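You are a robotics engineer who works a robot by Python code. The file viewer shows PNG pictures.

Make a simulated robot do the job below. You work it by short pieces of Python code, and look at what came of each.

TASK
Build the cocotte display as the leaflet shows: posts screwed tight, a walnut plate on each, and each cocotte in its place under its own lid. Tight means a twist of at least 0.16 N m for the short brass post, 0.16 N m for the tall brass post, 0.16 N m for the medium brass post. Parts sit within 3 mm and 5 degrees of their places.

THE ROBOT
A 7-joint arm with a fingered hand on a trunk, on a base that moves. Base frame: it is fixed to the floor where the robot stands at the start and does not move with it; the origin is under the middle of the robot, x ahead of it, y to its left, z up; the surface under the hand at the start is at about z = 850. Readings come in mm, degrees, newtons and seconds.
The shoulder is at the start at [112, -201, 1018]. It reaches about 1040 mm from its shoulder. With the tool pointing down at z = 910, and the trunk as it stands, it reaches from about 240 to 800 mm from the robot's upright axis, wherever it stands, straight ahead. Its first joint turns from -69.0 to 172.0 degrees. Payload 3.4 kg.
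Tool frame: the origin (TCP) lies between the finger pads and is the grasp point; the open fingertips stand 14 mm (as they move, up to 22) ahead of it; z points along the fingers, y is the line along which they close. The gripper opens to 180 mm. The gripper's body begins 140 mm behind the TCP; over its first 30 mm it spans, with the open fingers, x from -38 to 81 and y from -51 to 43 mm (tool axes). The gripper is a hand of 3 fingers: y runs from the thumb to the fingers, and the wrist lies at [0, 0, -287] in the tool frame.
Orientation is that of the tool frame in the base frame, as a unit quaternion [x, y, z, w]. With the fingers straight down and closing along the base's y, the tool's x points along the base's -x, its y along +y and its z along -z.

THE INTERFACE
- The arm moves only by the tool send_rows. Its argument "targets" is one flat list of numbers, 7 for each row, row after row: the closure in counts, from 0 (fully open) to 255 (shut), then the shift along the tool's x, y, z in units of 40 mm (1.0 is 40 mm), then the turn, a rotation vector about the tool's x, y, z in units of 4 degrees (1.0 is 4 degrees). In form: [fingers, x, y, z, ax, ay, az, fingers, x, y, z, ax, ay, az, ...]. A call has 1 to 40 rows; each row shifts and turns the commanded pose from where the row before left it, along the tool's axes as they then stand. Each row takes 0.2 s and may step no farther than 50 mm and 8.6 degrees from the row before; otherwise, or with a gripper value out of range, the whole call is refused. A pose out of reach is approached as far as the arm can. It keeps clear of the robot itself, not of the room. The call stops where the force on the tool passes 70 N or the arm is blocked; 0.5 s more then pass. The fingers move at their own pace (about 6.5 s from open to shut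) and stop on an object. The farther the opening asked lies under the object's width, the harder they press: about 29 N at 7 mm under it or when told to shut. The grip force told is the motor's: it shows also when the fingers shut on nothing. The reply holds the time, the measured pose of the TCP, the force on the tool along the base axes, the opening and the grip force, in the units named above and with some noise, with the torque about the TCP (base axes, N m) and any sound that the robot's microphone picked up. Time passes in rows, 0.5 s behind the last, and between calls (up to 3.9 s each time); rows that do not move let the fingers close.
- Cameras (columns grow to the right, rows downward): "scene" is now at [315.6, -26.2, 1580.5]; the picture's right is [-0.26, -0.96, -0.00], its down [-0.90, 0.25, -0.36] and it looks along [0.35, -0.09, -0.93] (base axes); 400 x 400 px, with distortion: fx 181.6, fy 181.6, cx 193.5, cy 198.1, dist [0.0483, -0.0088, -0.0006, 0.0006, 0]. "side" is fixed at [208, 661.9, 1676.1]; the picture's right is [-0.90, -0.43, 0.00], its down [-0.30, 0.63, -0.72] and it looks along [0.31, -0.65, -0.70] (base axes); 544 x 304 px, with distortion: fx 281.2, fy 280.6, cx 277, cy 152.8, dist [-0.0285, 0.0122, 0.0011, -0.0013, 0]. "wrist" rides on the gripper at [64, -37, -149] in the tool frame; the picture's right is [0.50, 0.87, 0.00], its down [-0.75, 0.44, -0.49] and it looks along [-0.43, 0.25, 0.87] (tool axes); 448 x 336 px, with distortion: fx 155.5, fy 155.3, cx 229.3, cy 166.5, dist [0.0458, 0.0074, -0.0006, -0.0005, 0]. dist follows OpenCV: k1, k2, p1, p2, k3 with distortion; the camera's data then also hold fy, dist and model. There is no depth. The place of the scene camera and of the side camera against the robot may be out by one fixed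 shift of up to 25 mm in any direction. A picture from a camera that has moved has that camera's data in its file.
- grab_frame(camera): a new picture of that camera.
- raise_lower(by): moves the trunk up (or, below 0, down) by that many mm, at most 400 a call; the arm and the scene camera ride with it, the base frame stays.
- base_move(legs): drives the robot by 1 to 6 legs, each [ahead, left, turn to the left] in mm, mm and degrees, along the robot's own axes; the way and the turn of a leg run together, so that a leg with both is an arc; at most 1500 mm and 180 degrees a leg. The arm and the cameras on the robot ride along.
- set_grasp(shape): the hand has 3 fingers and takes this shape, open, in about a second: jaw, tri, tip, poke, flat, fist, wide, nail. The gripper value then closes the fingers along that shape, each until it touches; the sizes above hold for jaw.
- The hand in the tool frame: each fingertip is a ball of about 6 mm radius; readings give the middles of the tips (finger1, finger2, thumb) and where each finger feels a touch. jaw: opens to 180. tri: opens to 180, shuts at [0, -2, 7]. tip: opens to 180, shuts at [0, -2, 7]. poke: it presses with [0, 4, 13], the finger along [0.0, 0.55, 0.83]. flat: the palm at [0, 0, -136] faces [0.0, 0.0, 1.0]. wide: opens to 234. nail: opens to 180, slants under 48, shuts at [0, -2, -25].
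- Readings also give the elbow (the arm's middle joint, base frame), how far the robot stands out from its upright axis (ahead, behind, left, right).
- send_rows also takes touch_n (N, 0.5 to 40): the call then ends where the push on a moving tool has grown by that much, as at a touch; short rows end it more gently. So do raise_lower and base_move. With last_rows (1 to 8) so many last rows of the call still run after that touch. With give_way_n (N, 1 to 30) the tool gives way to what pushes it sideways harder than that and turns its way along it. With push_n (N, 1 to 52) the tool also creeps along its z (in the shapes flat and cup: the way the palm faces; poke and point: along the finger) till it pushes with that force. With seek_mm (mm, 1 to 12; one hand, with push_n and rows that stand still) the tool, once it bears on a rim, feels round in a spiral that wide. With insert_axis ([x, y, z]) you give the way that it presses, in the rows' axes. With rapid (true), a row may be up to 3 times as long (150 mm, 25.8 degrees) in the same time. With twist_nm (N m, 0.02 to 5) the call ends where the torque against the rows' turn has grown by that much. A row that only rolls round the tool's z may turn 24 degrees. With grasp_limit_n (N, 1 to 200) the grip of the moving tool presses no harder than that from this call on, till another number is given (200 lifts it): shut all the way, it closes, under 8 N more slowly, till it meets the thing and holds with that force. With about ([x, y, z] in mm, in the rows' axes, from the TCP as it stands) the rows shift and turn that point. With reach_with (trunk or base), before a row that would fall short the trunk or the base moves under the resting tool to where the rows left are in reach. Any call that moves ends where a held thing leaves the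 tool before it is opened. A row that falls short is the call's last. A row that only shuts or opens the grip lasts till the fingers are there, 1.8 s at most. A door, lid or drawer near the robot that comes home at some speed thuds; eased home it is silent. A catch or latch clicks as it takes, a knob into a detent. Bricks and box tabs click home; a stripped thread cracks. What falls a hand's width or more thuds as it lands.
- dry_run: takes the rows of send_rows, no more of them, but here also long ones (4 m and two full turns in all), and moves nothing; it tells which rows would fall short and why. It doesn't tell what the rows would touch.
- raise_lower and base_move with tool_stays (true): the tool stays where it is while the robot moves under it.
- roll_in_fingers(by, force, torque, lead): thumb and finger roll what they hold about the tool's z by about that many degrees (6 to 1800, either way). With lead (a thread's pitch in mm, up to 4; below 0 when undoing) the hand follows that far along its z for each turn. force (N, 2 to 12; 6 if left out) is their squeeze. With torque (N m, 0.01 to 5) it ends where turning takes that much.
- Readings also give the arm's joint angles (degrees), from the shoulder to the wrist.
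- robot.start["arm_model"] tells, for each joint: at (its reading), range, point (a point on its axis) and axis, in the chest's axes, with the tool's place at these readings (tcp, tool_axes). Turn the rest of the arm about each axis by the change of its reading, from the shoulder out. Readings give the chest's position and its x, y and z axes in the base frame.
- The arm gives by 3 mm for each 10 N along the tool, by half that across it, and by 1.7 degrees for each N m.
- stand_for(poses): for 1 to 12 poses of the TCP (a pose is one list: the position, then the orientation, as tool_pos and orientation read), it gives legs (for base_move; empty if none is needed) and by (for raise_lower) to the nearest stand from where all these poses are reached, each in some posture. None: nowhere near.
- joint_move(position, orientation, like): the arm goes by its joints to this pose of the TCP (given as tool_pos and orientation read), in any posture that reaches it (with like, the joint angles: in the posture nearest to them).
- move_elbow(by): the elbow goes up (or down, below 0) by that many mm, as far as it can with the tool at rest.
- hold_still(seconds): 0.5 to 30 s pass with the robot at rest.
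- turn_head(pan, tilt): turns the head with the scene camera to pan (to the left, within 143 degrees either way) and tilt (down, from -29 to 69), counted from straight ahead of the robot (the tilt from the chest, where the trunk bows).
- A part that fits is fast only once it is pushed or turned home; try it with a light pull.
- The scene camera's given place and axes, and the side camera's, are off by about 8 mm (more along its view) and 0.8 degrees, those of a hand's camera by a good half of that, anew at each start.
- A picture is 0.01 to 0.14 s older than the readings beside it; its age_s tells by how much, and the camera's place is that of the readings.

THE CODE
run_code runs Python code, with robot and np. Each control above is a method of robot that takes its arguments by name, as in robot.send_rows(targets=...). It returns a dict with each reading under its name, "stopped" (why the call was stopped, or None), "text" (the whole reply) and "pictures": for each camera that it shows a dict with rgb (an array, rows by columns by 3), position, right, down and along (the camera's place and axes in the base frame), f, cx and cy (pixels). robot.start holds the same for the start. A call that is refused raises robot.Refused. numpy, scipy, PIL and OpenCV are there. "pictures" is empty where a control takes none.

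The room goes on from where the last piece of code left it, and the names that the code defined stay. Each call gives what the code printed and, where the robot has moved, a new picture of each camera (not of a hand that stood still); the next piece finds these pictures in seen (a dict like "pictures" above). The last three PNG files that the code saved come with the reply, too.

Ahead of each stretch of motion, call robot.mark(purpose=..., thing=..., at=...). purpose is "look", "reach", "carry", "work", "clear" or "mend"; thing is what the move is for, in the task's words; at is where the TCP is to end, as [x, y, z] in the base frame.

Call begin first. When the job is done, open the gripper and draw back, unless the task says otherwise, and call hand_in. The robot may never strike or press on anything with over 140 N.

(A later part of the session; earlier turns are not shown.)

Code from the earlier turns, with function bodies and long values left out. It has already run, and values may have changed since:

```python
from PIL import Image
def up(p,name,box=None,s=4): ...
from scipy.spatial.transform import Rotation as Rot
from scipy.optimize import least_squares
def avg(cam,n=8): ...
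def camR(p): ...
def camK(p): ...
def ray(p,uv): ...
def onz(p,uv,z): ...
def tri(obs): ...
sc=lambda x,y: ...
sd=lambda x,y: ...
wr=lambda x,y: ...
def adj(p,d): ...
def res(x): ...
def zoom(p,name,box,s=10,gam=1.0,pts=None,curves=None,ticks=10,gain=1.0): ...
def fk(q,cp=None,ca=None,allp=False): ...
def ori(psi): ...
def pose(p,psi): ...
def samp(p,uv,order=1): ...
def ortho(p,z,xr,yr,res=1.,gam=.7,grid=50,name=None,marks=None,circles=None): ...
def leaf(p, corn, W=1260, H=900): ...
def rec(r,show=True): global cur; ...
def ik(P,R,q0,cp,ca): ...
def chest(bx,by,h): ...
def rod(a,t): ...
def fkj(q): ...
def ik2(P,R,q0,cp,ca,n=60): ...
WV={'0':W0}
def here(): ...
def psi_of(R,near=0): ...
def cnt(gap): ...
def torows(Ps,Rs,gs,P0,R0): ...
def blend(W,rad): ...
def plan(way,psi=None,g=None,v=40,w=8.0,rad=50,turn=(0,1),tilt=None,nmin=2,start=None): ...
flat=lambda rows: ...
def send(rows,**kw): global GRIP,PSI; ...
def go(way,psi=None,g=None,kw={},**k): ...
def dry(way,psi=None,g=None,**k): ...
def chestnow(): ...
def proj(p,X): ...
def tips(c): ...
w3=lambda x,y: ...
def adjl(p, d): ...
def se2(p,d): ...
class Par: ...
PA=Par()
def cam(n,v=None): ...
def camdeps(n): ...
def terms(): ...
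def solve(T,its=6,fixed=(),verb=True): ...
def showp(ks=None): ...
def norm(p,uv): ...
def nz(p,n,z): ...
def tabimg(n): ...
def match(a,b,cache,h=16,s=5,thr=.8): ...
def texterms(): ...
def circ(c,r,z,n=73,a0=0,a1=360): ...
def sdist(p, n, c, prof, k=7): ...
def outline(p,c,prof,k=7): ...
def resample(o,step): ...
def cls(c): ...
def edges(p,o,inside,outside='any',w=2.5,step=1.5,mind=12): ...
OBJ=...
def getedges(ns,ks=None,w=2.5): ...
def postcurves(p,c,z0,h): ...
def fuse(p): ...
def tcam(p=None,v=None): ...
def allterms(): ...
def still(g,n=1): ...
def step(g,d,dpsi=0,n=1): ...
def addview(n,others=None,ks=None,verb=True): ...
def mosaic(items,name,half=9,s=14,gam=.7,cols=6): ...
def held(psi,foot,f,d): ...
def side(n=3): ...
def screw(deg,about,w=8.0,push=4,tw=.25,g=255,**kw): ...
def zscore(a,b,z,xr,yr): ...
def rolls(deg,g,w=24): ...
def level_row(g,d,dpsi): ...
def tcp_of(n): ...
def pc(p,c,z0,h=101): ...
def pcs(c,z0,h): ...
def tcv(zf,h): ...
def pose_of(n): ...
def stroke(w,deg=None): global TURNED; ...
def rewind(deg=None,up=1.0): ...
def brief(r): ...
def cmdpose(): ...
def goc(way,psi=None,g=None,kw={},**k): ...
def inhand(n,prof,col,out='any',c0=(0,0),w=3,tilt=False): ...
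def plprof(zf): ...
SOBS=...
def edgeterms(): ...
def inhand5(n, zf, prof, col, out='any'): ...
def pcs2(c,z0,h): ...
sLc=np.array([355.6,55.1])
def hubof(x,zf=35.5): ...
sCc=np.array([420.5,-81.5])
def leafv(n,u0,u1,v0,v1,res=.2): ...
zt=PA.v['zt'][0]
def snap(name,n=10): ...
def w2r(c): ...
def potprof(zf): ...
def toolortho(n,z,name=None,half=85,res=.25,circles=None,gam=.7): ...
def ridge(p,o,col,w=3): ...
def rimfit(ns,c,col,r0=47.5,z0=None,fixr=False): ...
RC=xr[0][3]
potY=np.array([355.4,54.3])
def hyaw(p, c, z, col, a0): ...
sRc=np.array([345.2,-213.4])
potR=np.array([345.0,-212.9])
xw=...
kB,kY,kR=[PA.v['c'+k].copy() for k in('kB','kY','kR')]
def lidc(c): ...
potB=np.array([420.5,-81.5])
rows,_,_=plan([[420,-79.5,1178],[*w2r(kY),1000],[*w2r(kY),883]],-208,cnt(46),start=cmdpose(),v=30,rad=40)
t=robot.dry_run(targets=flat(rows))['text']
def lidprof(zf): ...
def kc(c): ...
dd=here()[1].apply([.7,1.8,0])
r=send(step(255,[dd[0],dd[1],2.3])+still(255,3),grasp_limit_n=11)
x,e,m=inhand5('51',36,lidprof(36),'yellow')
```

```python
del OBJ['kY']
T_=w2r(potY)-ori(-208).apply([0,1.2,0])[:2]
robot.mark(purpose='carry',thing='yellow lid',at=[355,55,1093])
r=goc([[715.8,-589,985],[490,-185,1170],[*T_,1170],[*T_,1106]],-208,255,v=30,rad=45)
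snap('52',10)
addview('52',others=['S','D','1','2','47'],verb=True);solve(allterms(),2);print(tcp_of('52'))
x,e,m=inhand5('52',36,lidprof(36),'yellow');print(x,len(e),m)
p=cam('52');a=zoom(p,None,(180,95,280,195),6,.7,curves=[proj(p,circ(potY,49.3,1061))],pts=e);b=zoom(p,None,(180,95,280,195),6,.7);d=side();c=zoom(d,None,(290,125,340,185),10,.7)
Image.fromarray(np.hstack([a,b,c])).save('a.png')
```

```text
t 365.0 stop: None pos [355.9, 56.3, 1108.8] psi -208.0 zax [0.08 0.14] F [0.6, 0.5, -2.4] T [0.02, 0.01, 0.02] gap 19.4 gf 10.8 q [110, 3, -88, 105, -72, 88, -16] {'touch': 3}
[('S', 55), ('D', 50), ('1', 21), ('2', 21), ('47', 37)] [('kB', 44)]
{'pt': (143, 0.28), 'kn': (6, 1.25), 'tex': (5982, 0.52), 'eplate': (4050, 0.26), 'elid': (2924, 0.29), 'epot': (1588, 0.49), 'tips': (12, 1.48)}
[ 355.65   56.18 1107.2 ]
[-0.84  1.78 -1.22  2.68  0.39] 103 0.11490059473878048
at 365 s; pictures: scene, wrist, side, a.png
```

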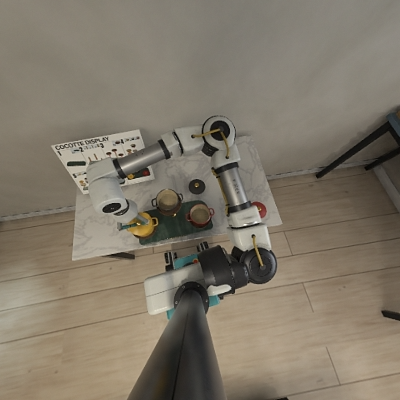

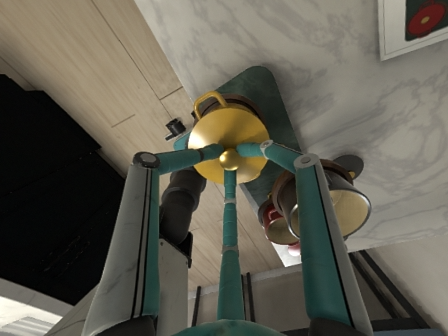

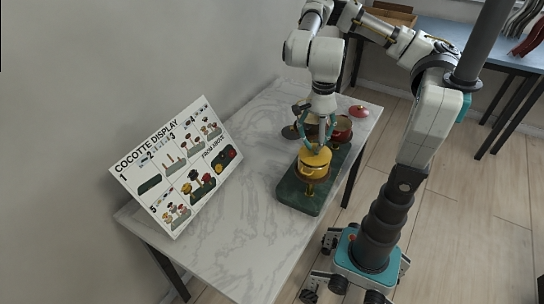

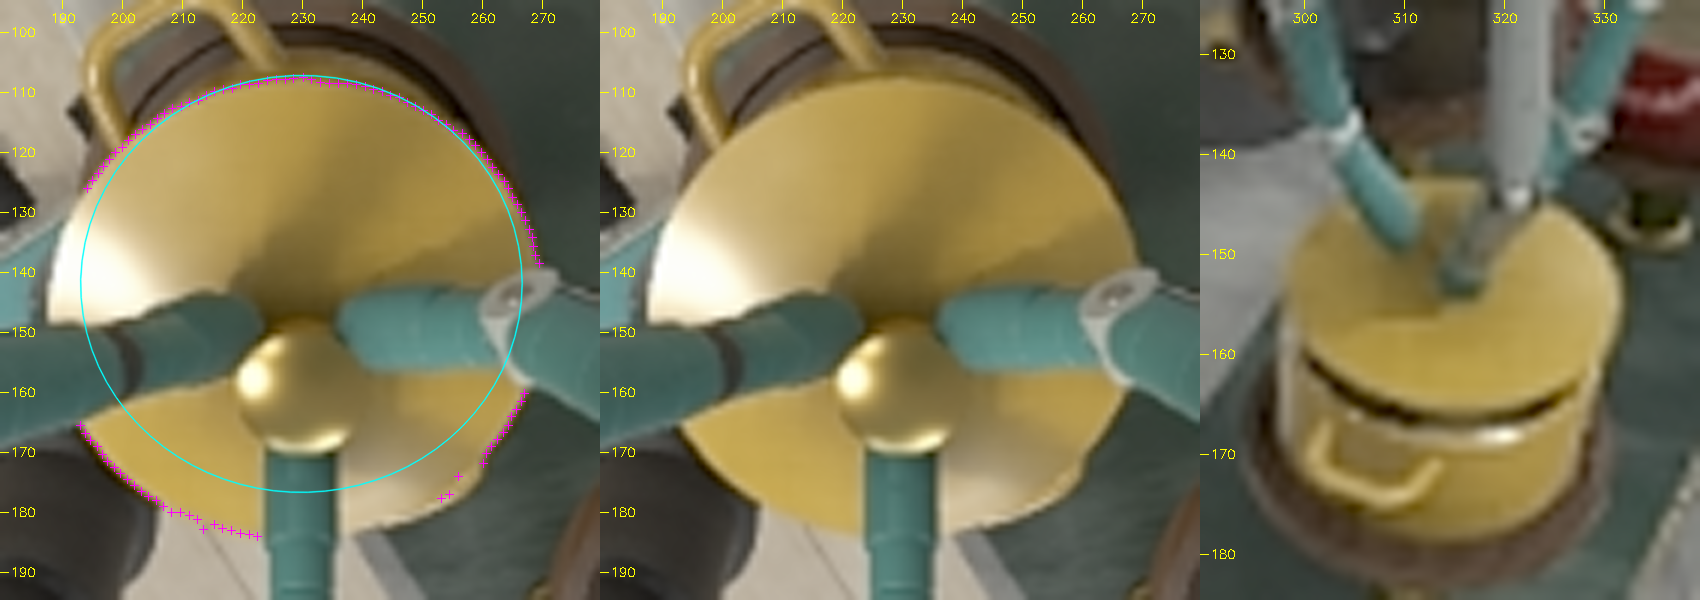

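```python
def lidrows(n,x,c,dz,k=.8):
    P,R=pose_of(n);f=hubof(x,34);hub=P+R.apply(f);ax=R.apply(Rot.from_rotvec(np.radians([x[3]-.4,x[4]-.4,0])).apply([0,0,1]))
    Rn=Rot.from_rotvec(np.cross(ax,[0,0,-1])*k)*R;Pn=np.r_[c,hub[2]-1.5]-Rn.apply(f);print('hub',hub,'lean',np.degrees(ax[:2]))
    m=int(np.ceil(dz/2.2));Ps=[(P+Pn)/2,Pn]+[Pn-[0,0,dz*(i+1)/m] for i in range(m)];Rs=[Rot.from_rotvec(np.cross(ax,[0,0,-1])*k/2)*R]+[Rn]*(m+1)
    return torows(Ps,Rs,[255]*(m+2),P,R)
def lidworld(n,col):
    x,e,m=inhand5(n,36,lidprof(36),col);P,R=pose_of(n)
    return P+R.apply(hubof(x,36-4.8)),np.degrees(R.apply(Rot.from_rotvec(np.radians([x[3],x[4],0])).apply([0,0,1]))[:2]),len(e),m
r=send(lidrows('52',x,potY,19,1.0),touch_n=3)
snap('53',8);addview('53',others=['S','D','1','52'],verb=False);solve(allterms(),2);print(lidworld('53','yellow'))
```

```text
hub [ 355.2    55.83 1074.46] lean [-1.08  2.19]
t 368.1 stop: stopped in row 11: the force on the tool changed by as much as was ask pos [354.8, 55.3, 1087.6] psi -208.0 zax [ 0.89 -1.67] F [0.4, 0.6, -0.2] T [0.13, 0.01, -0.04] gap 18.8 gf 10.9 q [109, 2, -90, 105, -73, 88, -15] {'touch': 3}
{'pt': (143, 0.27), 'kn': (6, 1.25), 'tex': (6388, 0.51), 'eplate': (4050, 0.26), 'elid': (2965, 0.29), 'epot': (1588, 0.49), 'tips': (12, 1.48)}
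(array([ 355.46,   54.26, 1061.52]), array([0.53, 1.34]), 103, np.float64(0.1294097119103625))
at 368 s; pictures: scene, wrist, side
```

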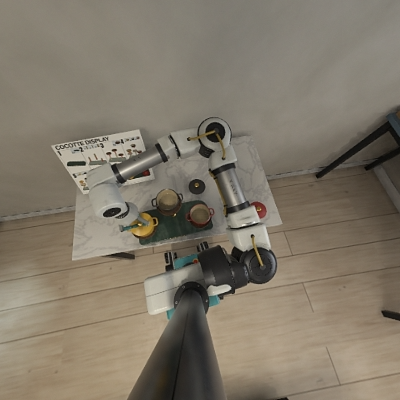

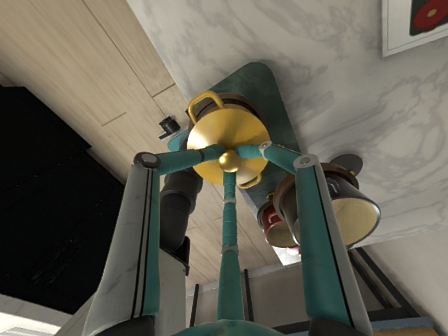

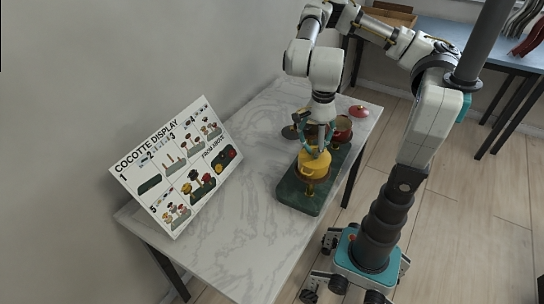

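```python
robot.mark(purpose='clear',thing='yellow lid',at=[355,55,1160])
r=send(still(cnt(46)))
snap('54',8);addview('54',others=['S','D','1','52'],verb=False);solve(allterms(),2);print(tcp_of('53'),tcp_of('54'),lidworld('54','yellow'))
p=cam('54');a=zoom(p,None,(175,85,285,195),6,.7,curves=[proj(p,circ(sLc,58.6,1013.4)),outline(p,sLc,[(50.3,1066),(50.3,1061.5)])]);d=side();c=zoom(d,None,(290,125,340,185),11,.7)
Image.fromarray(np.hstack([a,c])).save('a.png')
```

```text
t 369.6 stop: None pos [354.7, 55.2, 1087.7] psi -208.0 zax [ 0.86 -2.03] F [1.2, 0.3, 0.1] T [0.0, 0.03, 0.02] gap 46.3 gf 0.1 q [109, 1, -90, 105, -73, 88, -16] {'mean force': [0.13, -0.13, 0.0]}
{'pt': (143, 0.27), 'kn': (6, 1.25), 'tex': (6790, 0.5), 'eplate': (4050, 0.26), 'elid': (2997, 0.29), 'epot': (1588, 0.49), 'tips': (12, 1.48)}
[ 355.53   55.34 1087.73] [ 355.45   55.26 1087.96] (array([ 355.46,   53.6 , 1061.06]), array([0.16, 1.6 ]), 112, np.float64(0.1257567998327861))
at 370 s; pictures: scene, wrist, side, a.png
```

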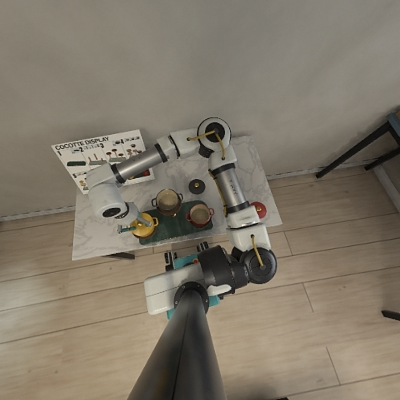

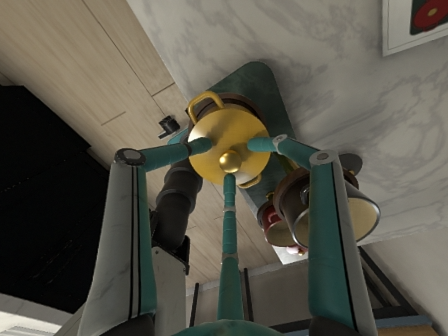

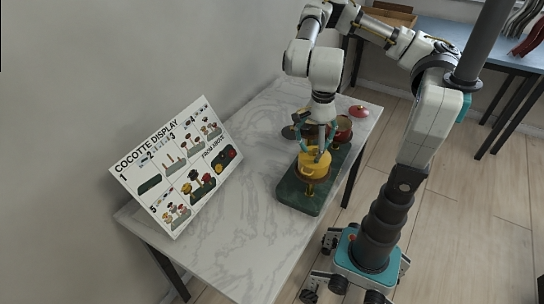

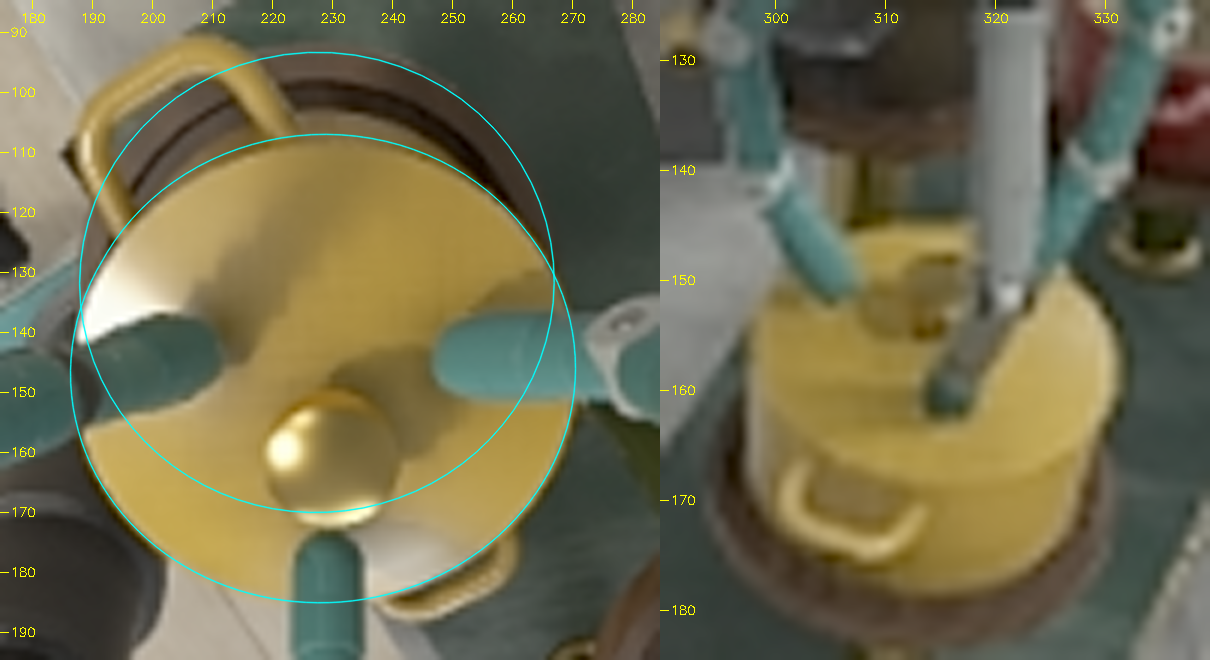

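```python
kR=PA.v['ckR'].copy()
robot.mark(purpose='reach',thing='red lid',at=[321,-549,883])
r=goc([[355,55.3,1165],[340,-200,1145],[*w2r(kR),985],[*w2r(kR),883.7]],-208,cnt(46),v=30,rad=38)
snap('55',8)
x,e,m=inhand5('55',36,lidprof(36),'red');print(x,len(e),m)
```

```text
t 376.3 stop: None pos [318.7, -550.0, 882.1] psi -207.7 zax [0. 0.] F [0.1, -0.8, -0.4] T [0.0, 0.04, 0.0] gap 46.2 gf 0.1 q [88, 108, -104, 123, -100, 74, -102] {}
[ 1.56  2.45 -1.21  0.82  0.04] 107 0.1338057333626905
at 376 s; pictures: scene, wrist, side
```

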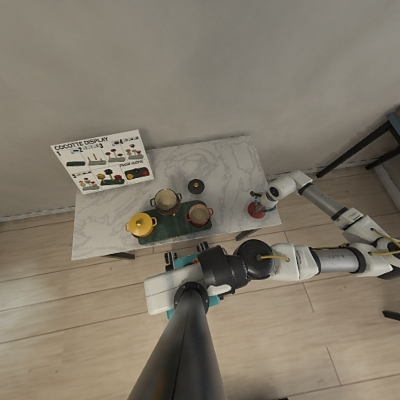

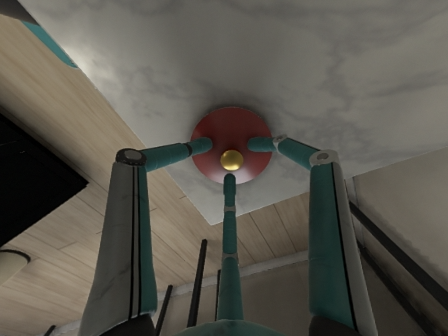

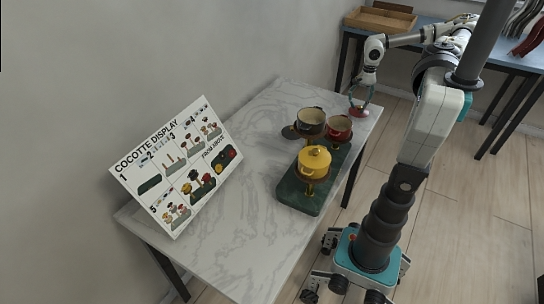

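```python
dd=here()[1].apply([1.4,1.5,0]);r=send(step(255,[dd[0],dd[1],.9])+still(255,3),grasp_limit_n=11)
assert len(cur.get('touch',[]))==3 and cur['finger_gap']>15
del OBJ['kR']
T_=w2r(potR)-ori(-208).apply([-.4,.6,0])[:2]
robot.mark(purpose='carry',thing='red lid',at=[345,-213,1041])
r=goc([[321.3,-549,1010],[340,-290,1080],[*T_,1080],[*T_,1055]],-208,255,v=24,rad=45)
snap('56',10)
addview('56',others=['S','D','0','1','35','43'],verb=False);solve(allterms(),2);print(tcp_of('56'))
x,e,m=inhand5('56',36,lidprof(36),'red');print(x,len(e),m,lidworld('56','red'))
p=cam('56');a=zoom(p,'a.png',(180,95,280,195),6,.7,curves=[proj(p,circ(potR,49.3,1011))],pts=e)
```

```text
t 377.8 stop: None pos [321.7, -549.5, 884.9] psi -207.7 zax [0. 0.] F [0.1, 1.4, 0.3] T [-0.02, -0.01, 0.01] gap 18.9 gf 8.2 q [88, 108, -104, 123, -99, 75, -102] {'mean force': [0.07, 0.18, 0.23], 'touch': 3}
t 383.5 stop: None pos [344.6, -211.8, 1055.4] psi -208.2 zax [0.17 0.28] F [1.0, 0.3, -2.2] T [0.01, 0.01, 0.0] gap 18.3 gf 10.5 q [98, 49, -85, 137, -80, 94, -30] {'touch': 3}
{'pt': (143, 0.27), 'kn': (6, 1.24), 'tex': (6932, 0.5), 'eplate': (4050, 0.26), 'elid': (3124, 0.29), 'epot': (1588, 0.5), 'tips': (12, 1.48)}
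[ 345.09 -211.92 1055.36]
[-2.64  5.43 -0.96  4.22  9.94] 59 0.147384841916584 (array([ 349.08, -213.25, 1025.68]), array([6.88, 8.65]), 59, np.float64(0.147384841916584))
at 384 s; pictures: scene, wrist, side, a.png
```

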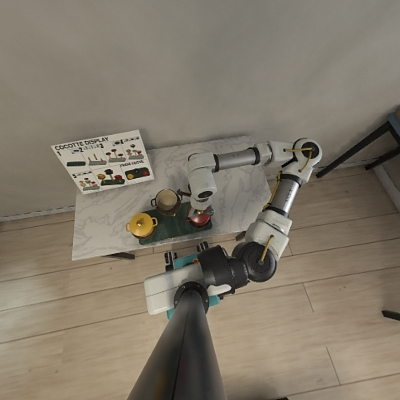

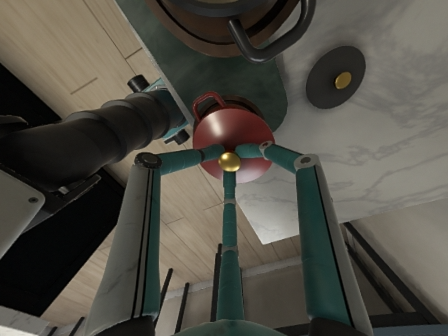

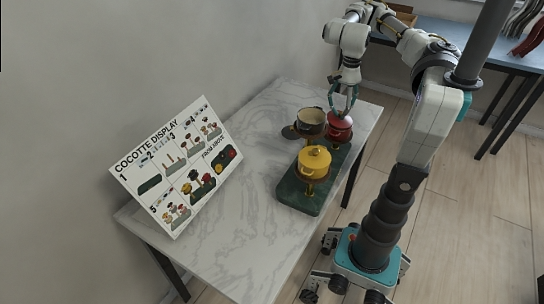

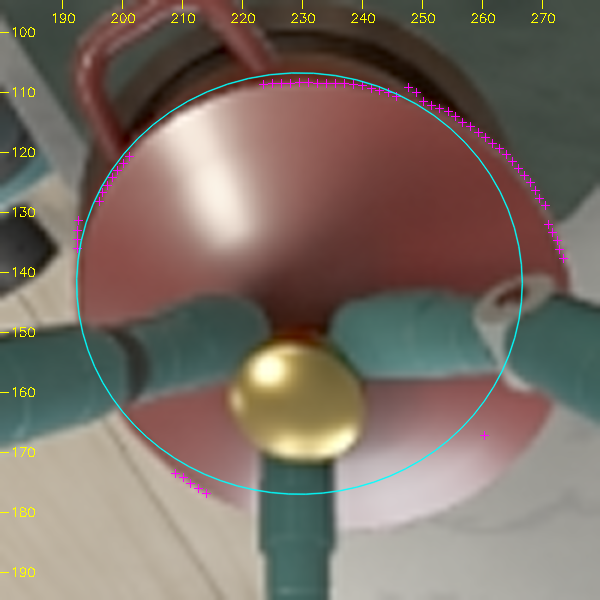

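```python
def lidfit(n,knob=None,x0=np.zeros(5),ws=(3,2,1.5)):
    p=tcam(WV[n]);x=np.array(x0,float);prof=lidprof(36)
    def pc_(x):
        R=Rot.from_rotvec(np.radians([x[3],x[4],0]));q=dict(p);q['position']=R.inv().apply(p['position']-x[:3])
        for k in['right','down','along']:q[k]=R.inv().apply(p[k])
        return q
    for w_ in ws:
        e=edges(p,outline(pc_(x),(0,0),prof),'any','any',w_,mind=8)
        bad=np.zeros(len(e),bool)
        for d in[(0,0),(2,0),(-2,0),(0,2),(0,-2)]:bad|=cls(samp(p,e+d))['teal']
        bad|=(abs(e[:,1]-151)<12);e=e[~bad];nn=norm(p,e)
        s=least_squares(lambda x:np.r_[sdist(pc_(x),nn,(0,0),prof),x[3:]*.01,np.tile(proj(pc_(x),[0,0,1.0])[0]-knob,6)*.6 if knob is not None else []],x,loss='cauchy',f_scale=.3);x=s.x
    return x,e,np.median(abs(s.fun)),pc_(x)
for kn in(None,(229.0,161.7)):
    x2,e,m,q=lidfit('56',kn,x);print(x2,len(e),m,proj(q,[0,0,1]))
x5,_,_,q5=lidfit('55',None);print(x5,proj(q5,[0,0,1]))
P,R=pose_of('56');Rl=Rot.from_rotvec(np.radians([x2[3],x2[4],0]));Wc=P+R.apply(x2[:3]+Rl.apply(circ([0,0],50.3,29)))
d=side()
a=zoom(q,None,(180,95,280,195),6,.7,curves=[outline(q,(0,0),lidprof(36)),proj(q,circ([0,0],11.8,1))],pts=e)
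b=zoom(d,None,(320,100,360,150),12,.7,curves=[proj(d,Wc)]);c=zoom(d,None,(320,100,360,150),12,.7)
Image.fromarray(np.hstack([a,b,c])).save('a.png');print(cur['touch'],cur['fingertips'],Wc[:,2].min(),Wc[:,2].max())
```

```text
[-2.68  1.58 -1.97 -4.35  9.92] 119 0.1990195865186807 [[229.25 163.16]]
[-2.36  1.11 -0.92 -5.32  9.06] 118 0.163004421958686 [[229.03 162.31]]
[ 1.61  2.34 -1.18  0.59 -0.06] [[231.67 160.19]]
[[9.9, 5.6, 6.5], [-11.4, 7.2, 5.6], [0.9, -10.6, 6.0]] [[10.6, 6.8, 6.5], [-14.6, 9.3, 7.3], [0.3, -14.1, 7.2]] 1018.4773621799358 1037.0644233416651
at 384 s; pictures: a.png
```

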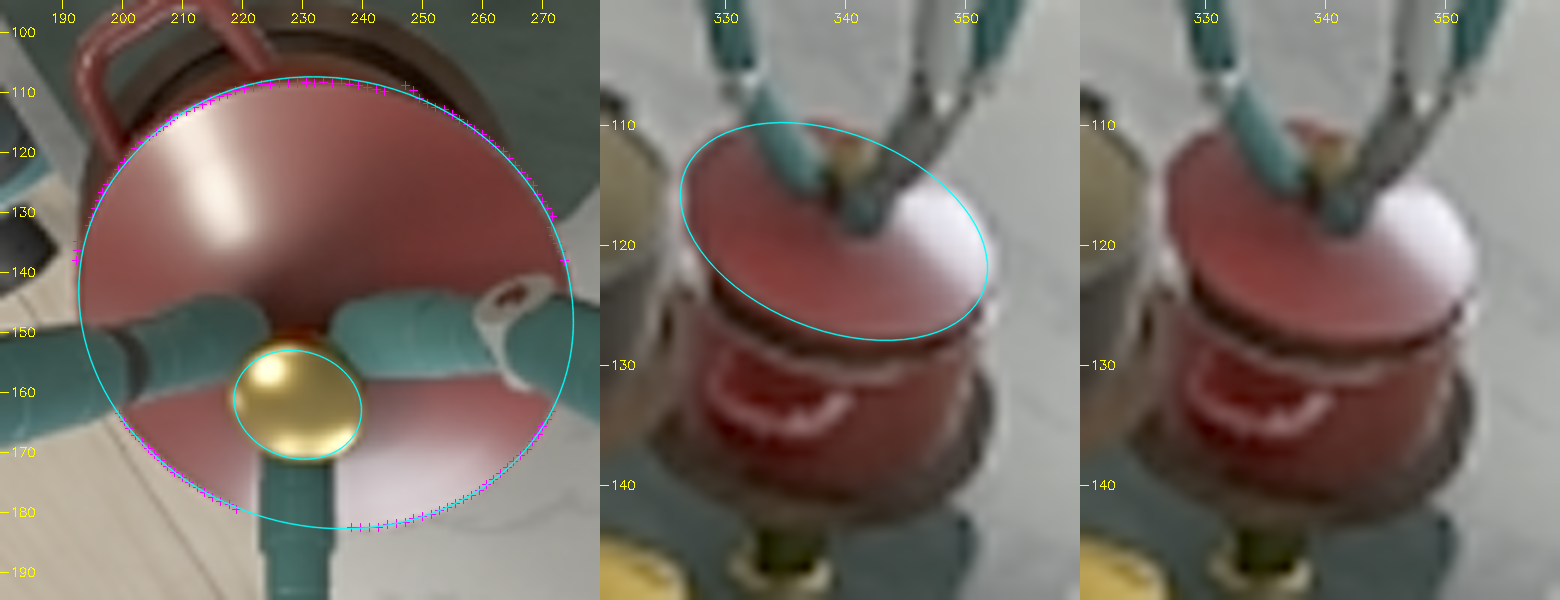

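```python
def levelrows(n,x,c,z,m=4):
    P,R=pose_of(n);f=hubof(x,34);hub=P+R.apply(f);ax=R.apply(Rot.from_rotvec(np.radians([x[3]-.4,x[4]-.1,0])).apply([0,0,1]));rv=np.cross(ax,[0,0,-1]);print('hub',hub,'lean',np.degrees(ax[:2]))
    us=(np.arange(m)+1)/m;Rs=[Rot.from_rotvec(rv*u)*R for u in us];Ps=[hub+(np.r_[c,z]-hub)*u-Ri.apply(f) for u,Ri in zip(us,Rs)]
    return torows(Ps,Rs,[255]*m,P,R),Rs[-1]
rows,_=levelrows('56',x2,potR,1017,5)
r=send(rows)
snap('57',10);addview('57',others=['S','D','1','35','56'],verb=False);solve(allterms(),2)
def lidw(n,x):
    P,R=pose_of(n);return P+R.apply(hubof(x,36-4.8)),np.degrees(R.apply(Rot.from_rotvec(np.radians([x[3],x[4],0])).apply([0,0,1]))[:2])
x3,e,m,q=lidfit('57',None,x2);print(x3,m,lidw('57',x3),lidw('57',x2))
```

```text
hub [ 349.82 -214.1  1022.86] lean [10.69 -0.53]
t 385.2 stop: None pos [346.3, -210.9, 1049.8] psi -208.2 zax [-10.54   0.76] F [0.7, 0.2, -2.1] T [0.01, -0.01, 0.0] gap 18.2 gf 11.5 q [94, 49, -86, 129, -74, 95, -38] {'touch': 3}
{'pt': (143, 0.27), 'kn': (6, 1.25), 'tex': (7030, 0.5), 'eplate': (4050, 0.26), 'elid': (3301, 0.28), 'epot': (1588, 0.49), 'tips': (12, 1.5)}
[-3.06  1.58 -1.42 -4.65 10.19] 0.14037937600513686 (array([ 345.38, -213.51, 1020.53]), array([0.71, 1.3 ])) (array([ 345.31, -213.36, 1019.97]), array([0.03, 0.18]))
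at 385 s; pictures: scene, wrist, side
```

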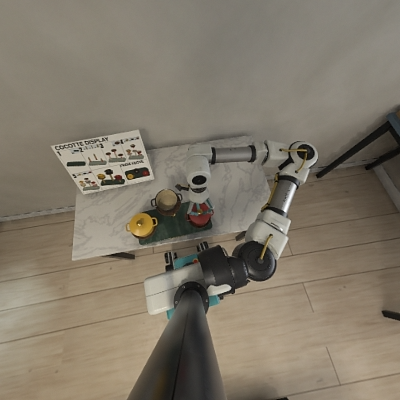

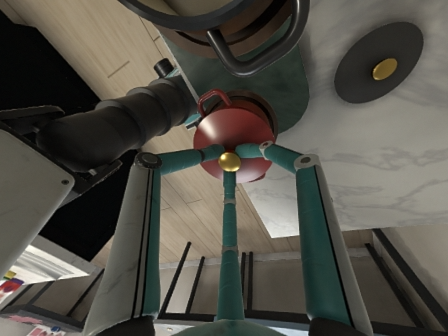

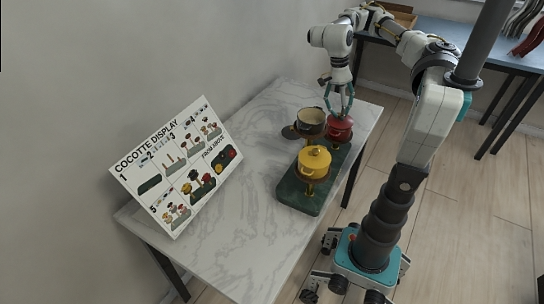

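```python
r=send(step(255,[-.2,.4,-2])+step(255,[0,0,-11],n=6),touch_n=2.5)
snap('58',6);addview('58',others=['S','D','1','35','57'],verb=False);solve(allterms(),2)
x3,e,m,q=lidfit('58',None,x3);w_=lidw('58',x3);print(x3,m,w_)
if w_[0][2]<1013.8 and np.linalg.norm(w_[0][:2]-potR)<1.6:
    robot.mark(purpose='clear',thing='red lid',at=[350,-213,1085])
    r=send(still(cnt(44)))
    snap('59',8);addview('59',others=['S','D','1','35','57'],verb=False);solve(allterms(),2)
    x3,e,m,q=lidfit('59',None,x3);print(x3,m,lidw('59',x3))
    p=cam('59');a=zoom(p,None,(180,80,290,190),6,.7,curves=[proj(p,circ(sRc,58.6,963.6)),outline(p,sRc,[(50.3,1016),(50.3,1011.5)])]);d=side();c=zoom(d,None,(315,95,365,155),11,.7)
    Image.fromarray(np.hstack([a,c])).save('a.png')
```

```text
t 387.2 stop: stopped in row 7: the force on the tool changed by as much as was aske pos [347.4, -212.1, 1040.2] psi -208.2 zax [-10.51   0.65] F [0.4, -0.5, -2.3] T [0.02, -0.01, -0.01] gap 18.2 gf 11.0 q [93, 49, -87, 129, -75, 94, -38] {'touch': 3}
{'pt': (143, 0.28), 'kn': (6, 1.25), 'tex': (7122, 0.5), 'eplate': (4050, 0.26), 'elid': (3484, 0.28), 'epot': (1588, 0.5), 'tips': (12, 1.49)}
[-3.42  1.15 -1.31 -5.29 10.6 ] 0.13141796573248235 (array([ 345.55, -213.18, 1010.74]), array([1.25, 1.07]))
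t 389.1 stop: None pos [346.5, -211.1, 1041.4] psi -208.2 zax [-10.32   0.82] F [0.3, -0.2, 2.4] T [0.0, -0.09, 0.02] gap 45.4 gf 0.1 q [94, 49, -87, 129, -75, 94, -37] {'mean force': [0.11, -0.01, 0.83], 'touch': 3}
{'pt': (143, 0.27), 'kn': (6, 1.24), 'tex': (7214, 0.5), 'eplate': (4050, 0.26), 'elid': (3666, 0.27), 'epot': (1588, 0.5), 'tips': (12, 1.47)}
[-3.35  1.49 -0.41 -5.36 10.54] 0.1443644664198777 (array([ 345.2 , -213.14, 1010.7 ]), array([1.37, 1.01]))
at 389 s; pictures: scene, wrist, side, a.png
```

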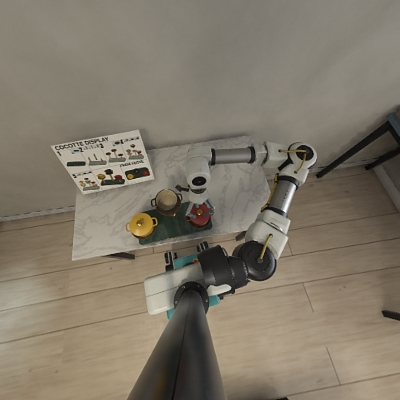

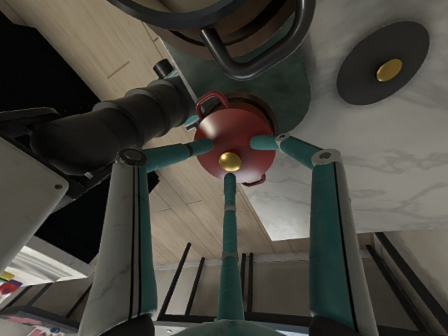

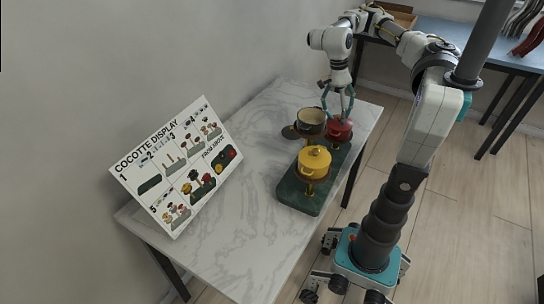

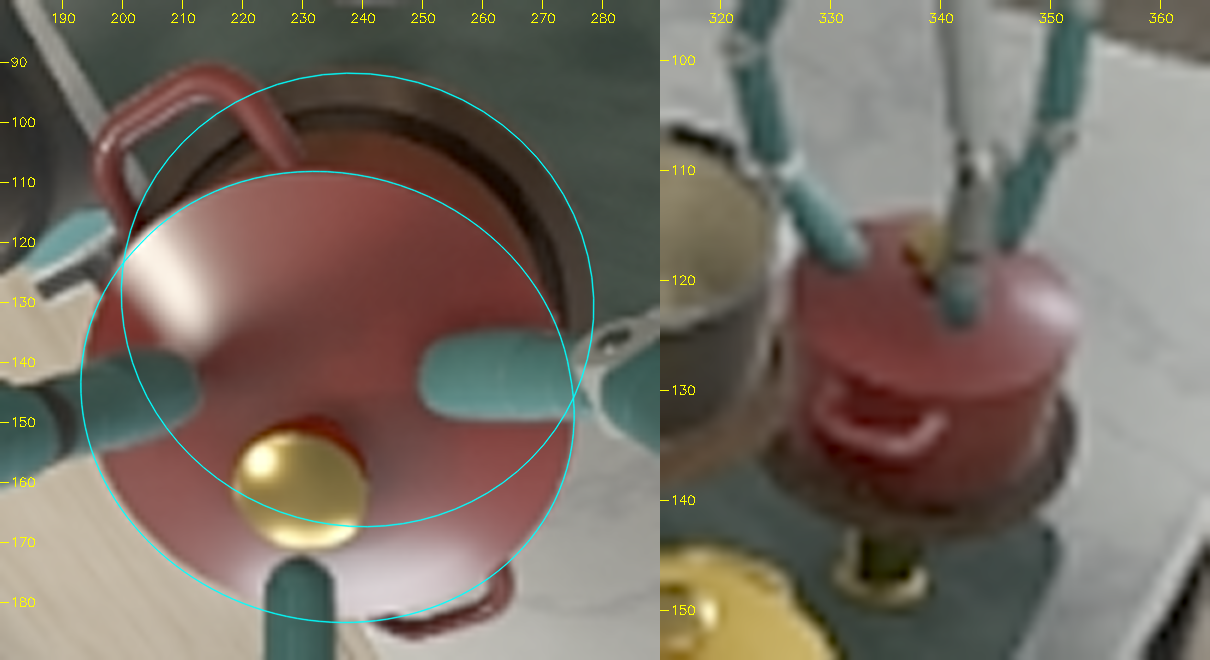

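```python
print(cur['touch'])
kB=PA.v['ckB'].copy()
robot.mark(purpose='reach',thing='black lid',at=[554,-258,886])
r=goc([[347,-211.5,1105],[440,-275,1085],[*w2r(kB),985],[*w2r(kB),886.5]],-208,cnt(46),v=24,rad=35,turn=(.1,.6))
snap('60',8)
x,e,m,q=lidfit('60',None);print(x,len(e),m)
```

```text
[[27.2, 19.2, 14.6], None, None]
t 393.6 stop: None pos [555.2, -256.0, 885.8] psi -208.0 zax [0. 0.] F [0.1, -0.4, 0.0] T [0.0, -0.03, 0.01] gap 45.7 gf 0.0 q [81, 48, -92, 101, -98, 83, -64] {}
[-0.99  1.54  2.64  0.96  2.21] 106 0.12506156539832963
at 394 s; pictures: scene, wrist, side
```

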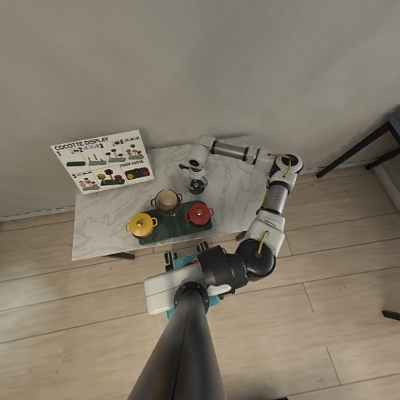

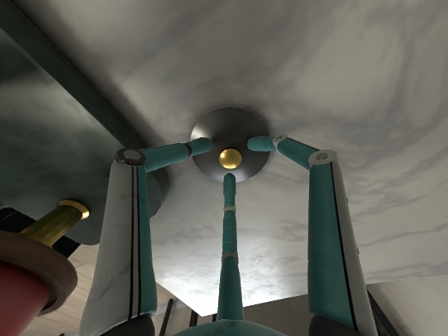

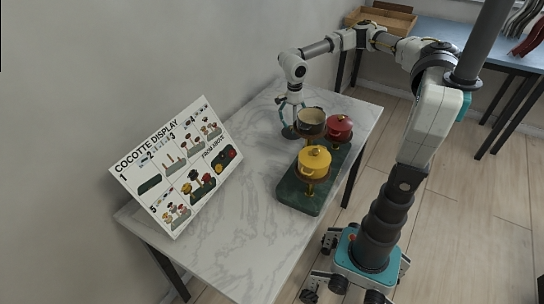

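```python
r=send(still(255,4),grasp_limit_n=10)
print(cur['touch'])
assert all(t is not None for t in cur['touch']) and cur['finger_gap']>15
del OBJ['kB']
def addview(n,others=None,ks=None,verb=True):
    PA.add('v'+n,np.zeros(6),[.5]*3+[.08]*3);cache={};o=[(a,match(a,n,cache)) for a in others]
    if verb:print(o)
T_=w2r(potB)-ori(-208).apply([0,.8,0])[:2]
robot.mark(purpose='carry',thing='black lid',at=[420,-81,1145])
r=goc([[554.7,-257.5,1120],[455,-127,1182],[*T_,1182],[*T_,1160]],-208,255,v=24,rad=40)
snap('61',10);addview('61',others=['S','D','1','35','47'],verb=False);solve(allterms(),2);print(tcp_of('61'))
x,e,m,q=lidfit('61',None,[0,1,2,0,0],(4,3,2,1.5));print(x,len(e),m,lidw('61',x),proj(q,[0,0,1]))
P,R=pose_of('61');Wc=P+R.apply(x[:3]+Rot.from_rotvec(np.radians([x[3],x[4],0])).apply(circ([0,0],50.3,29)));d=side()
a=zoom(q,None,(180,95,280,195),6,.7,curves=[proj(q,circ([0,0],11.8,1))],pts=e)
b=zoom(d,None,(290,92,330,142),12,.7,curves=[proj(d,Wc)])
Image.fromarray(np.hstack([a,b])).save('a.png')
```

```text
t 396.2 stop: None pos [554.2, -256.8, 886.4] psi -208.0 zax [0. 0.] F [-0.7, -0.6, 0.3] T [-0.02, -0.01, 0.0] gap 21.9 gf 9.9 q [81, 48, -92, 101, -98, 82, -64] {'mean force': [0.12, -0.14, 0.09], 'touch': 3}
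[[9.7, 7.1, 7.1], [-10.8, 6.0, 7.2], [0.0, -11.7, 6.2]]
t 401.8 stop: None pos [421.5, -80.4, 1160.2] psi -208.0 zax [0. 0.] F [0.1, -1.1, -3.1] T [-0.03, 0.01, 0.0] gap 20.7 gf 9.9 q [110, 25, -84, 110, -70, 97, -31] {'touch': 3}
{'pt': (143, 0.28), 'kn': (6, 1.24), 'tex': (7550, 0.49), 'eplate': (4050, 0.26), 'elid': (3666, 0.27), 'epot': (1588, 0.5), 'tips': (12, 1.46)}
[ 420.82  -81.13 1161.41]
[0.46 1.25 2.39 0.7  0.3 ] 108 0.2202834438420281 (array([ 421.64,  -81.57, 1127.82]), array([-0.3 ,  0.84])) [[230.27 159.13]]
at 402 s; pictures: scene, wrist, side, a.png
```

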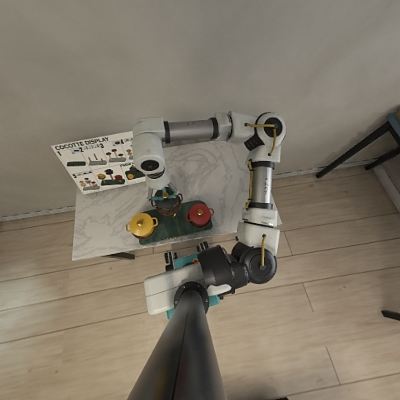

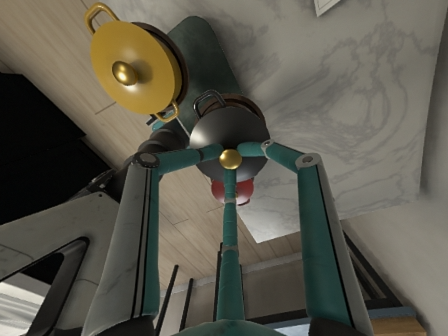

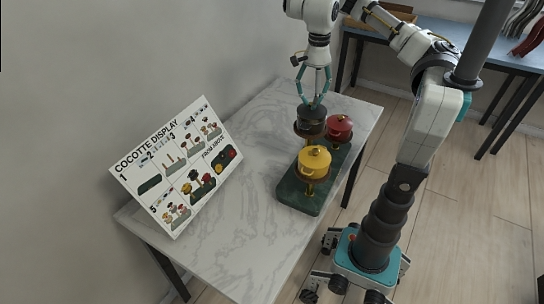

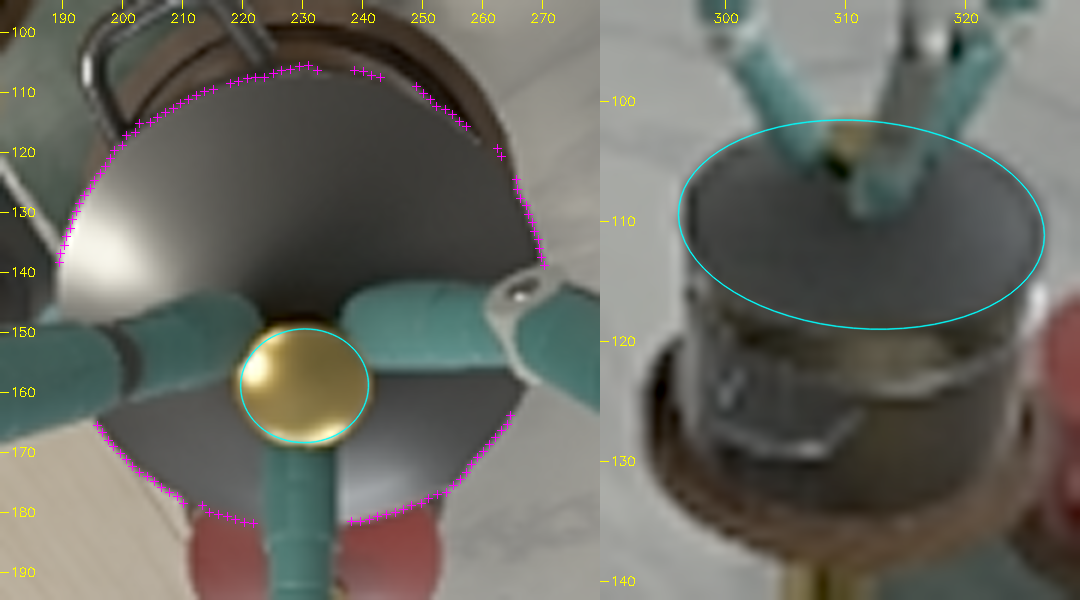

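```python
r=send(step(255,[-.9,.1,-4])+step(255,[0,0,-17],n=8),touch_n=2.5)
snap('62',6);addview('62',others=['S','D','1','35','61'],verb=False);solve(allterms(),2)
x3,e,m,q=lidfit('62',None,x);w_=lidw('62',x3);print(x3,m,w_)
if w_[0][2]<1113.5 and np.linalg.norm(w_[0][:2]-potB)<1.8:
    robot.mark(purpose='clear',thing='black lid',at=[420,-81,1190])
    r=send(still(cnt(50)))
    snap('63',8);addview('63',others=['S','D','1','35','61'],verb=False);solve(allterms(),2)
    x3,e,m,q=lidfit('63',None,x3);print(x3,m,lidw('63',x3))
    p=cam('63');hd=np.array([np.cos(np.radians(87.8)),np.sin(np.radians(87.8))])
    cv_=[]
    for s,z in[(sLc,1013.4),(sCc,1063.3)]:
        cv_+=[proj(p,circ(s,58.6,z)),outline(p,s,[(50.3,z+52),(50.3,z+47.6)]),proj(p,circ(s,11.8,z+78)),proj(p,[np.r_[s+hd*k,z+37.3] for k in(55,75)]),proj(p,[np.r_[s-hd*k,z+37.3] for k in(55,75)])]
    zoom(p,'a.png',(60,0,290,195),6,.7,curves=cv_)
```

```text
t 404.3 stop: stopped in row 9: the force on the tool changed by as much as was aske pos [420.7, -79.7, 1142.7] psi -208.0 zax [0. 0.] F [-0.4, 0.2, -1.3] T [0.03, 0.01, 0.0] gap 20.1 gf 9.6 q [108, 25, -85, 111, -71, 96, -30] {'touch': 3}
{'pt': (143, 0.28), 'kn': (6, 1.24), 'tex': (7984, 0.49), 'eplate': (4050, 0.26), 'elid': (3666, 0.27), 'epot': (1588, 0.5), 'tips': (12, 1.45)}
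[0.18 1.35 1.14 0.68 1.05] 0.1640015177591208 (array([ 421.  ,  -81.11, 1111.54]), array([0.34, 1.13]))
t 405.9 stop: None pos [420.4, -79.5, 1142.9] psi -208.0 zax [0. 0.] F [0.8, 0.5, 0.2] T [0.01, 0.01, -0.01] gap 50.2 gf 0.0 q [108, 25, -85, 111, -71, 96, -30] {'mean force': [-0.01, 0.07, -0.26]}
{'pt': (143, 0.28), 'kn': (6, 1.24), 'tex': (8408, 0.48), 'eplate': (4050, 0.26), 'elid': (3666, 0.27), 'epot': (1588, 0.5), 'tips': (12, 1.45)}
[-0.33  2.59 -1.84  1.96  3.88] 0.19689218291687174 (array([ 421.55,  -80.75, 1114.7 ]), array([2.28, 3.61]))
at 406 s; pictures: scene, wrist, side, a.png
```

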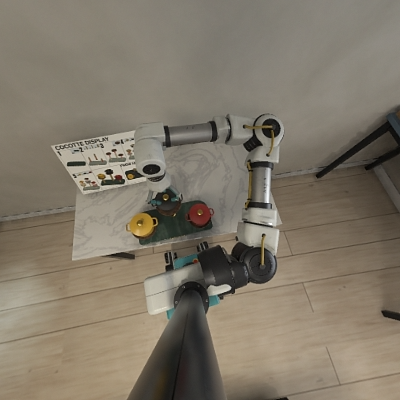

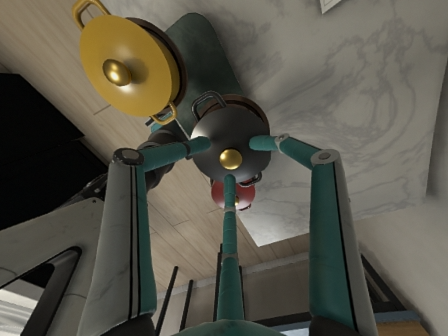

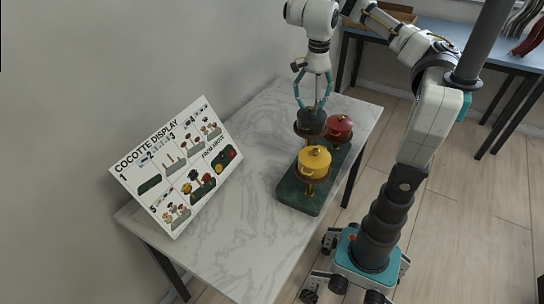

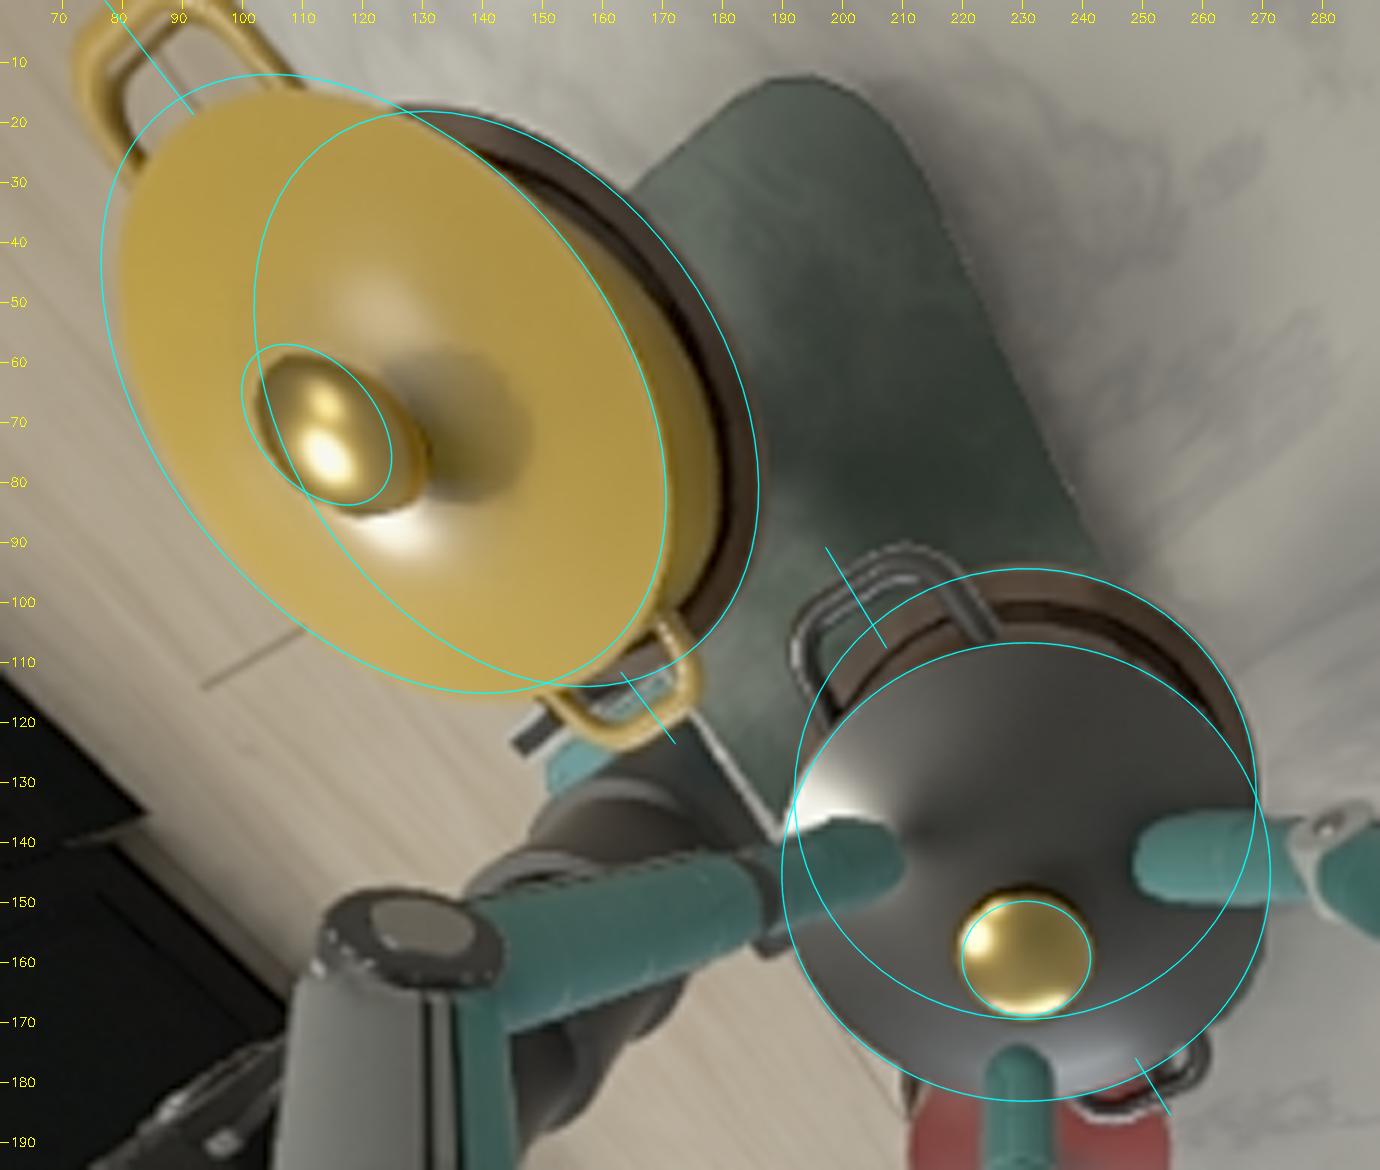

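```python
def multi(ns,c,z,prof,col,tilt=False):
    x=np.array([*c,z],float)
    for w in(4,2,1.5):
        E=[(p,norm(p,e)) for p in[cam(n) if isinstance(n,str) else n for n in ns] for e in[edges(p,outline(p,x,prof(x[2])),col,'any',w)] if len(e)>10]
        s=least_squares(lambda x:np.concatenate([sdist(p,e,x,prof(x[2])) for p,e in E]),x,loss='cauchy',f_scale=.3);x=s.x
    return x,[len(e) for p,e in E],round(np.median(abs(s.fun)),2)
lp=lambda z:[(50.3,z+4.4),(50.3,z)];pp=lambda z:[(58.6,z),(58.6,z-11)]
print(PA.v['lid'],PA.v['pstudL'],tri([(cam(n),np.array(uv)) for n,uv in SOBS['C'].items()])[0],tri([(cam(n),np.array(uv)) for n,uv in SOBS['R'].items()])[0])
print('yellow lid',multi(['54','61','62','63'],sLc,1061,lp,'yellow'))
print('left plate',multi(['33','34','35','47','49','63'],sLc,1013.4,pp,'brown'))
print('yellow pot before lid',rimfit(['41','47','49'],potY,'yellow',RC,1060))
print('right plate',multi(['33','34','35'],sRc,963.4,pp,'brown'),'mid plate',multi(['35','38','41','43'],sCc,1063.4,pp,'brown'))
d=side(6)
a=np.hstack([zoom(WV[n],None,(182,88,280,192),5,.6) for n in['62','63']]+[zoom(d,None,(288,97,335,149),10,.6)])
Image.fromarray(a).save('a.png')
```

```text
[50.47  9.31  5.03] [355.54  55.18 888.33] [420.54 -81.69 892.14] [ 345.14 -213.05  892.07]
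yellow lid (array([ 355.42,   53.29, 1059.96]), [112, 181, 195, 197], np.float64(0.15))
left plate (array([ 355.98,   55.89, 1014.2 ]), [98, 121, 49, 100, 83, 108], np.float64(0.18))
yellow pot before lid (array([ 354.84,   55.48, 1057.33,   48.51]), [192, 207, 199], np.float64(0.22))
right plate (array([ 345.09, -213.31,  964.43]), [113, 118, 74], np.float64(0.14)) mid plate (array([ 419.78,  -81.64, 1063.71]), [67, 106, 112, 87], np.float64(0.23))
at 406 s; pictures: a.png
```

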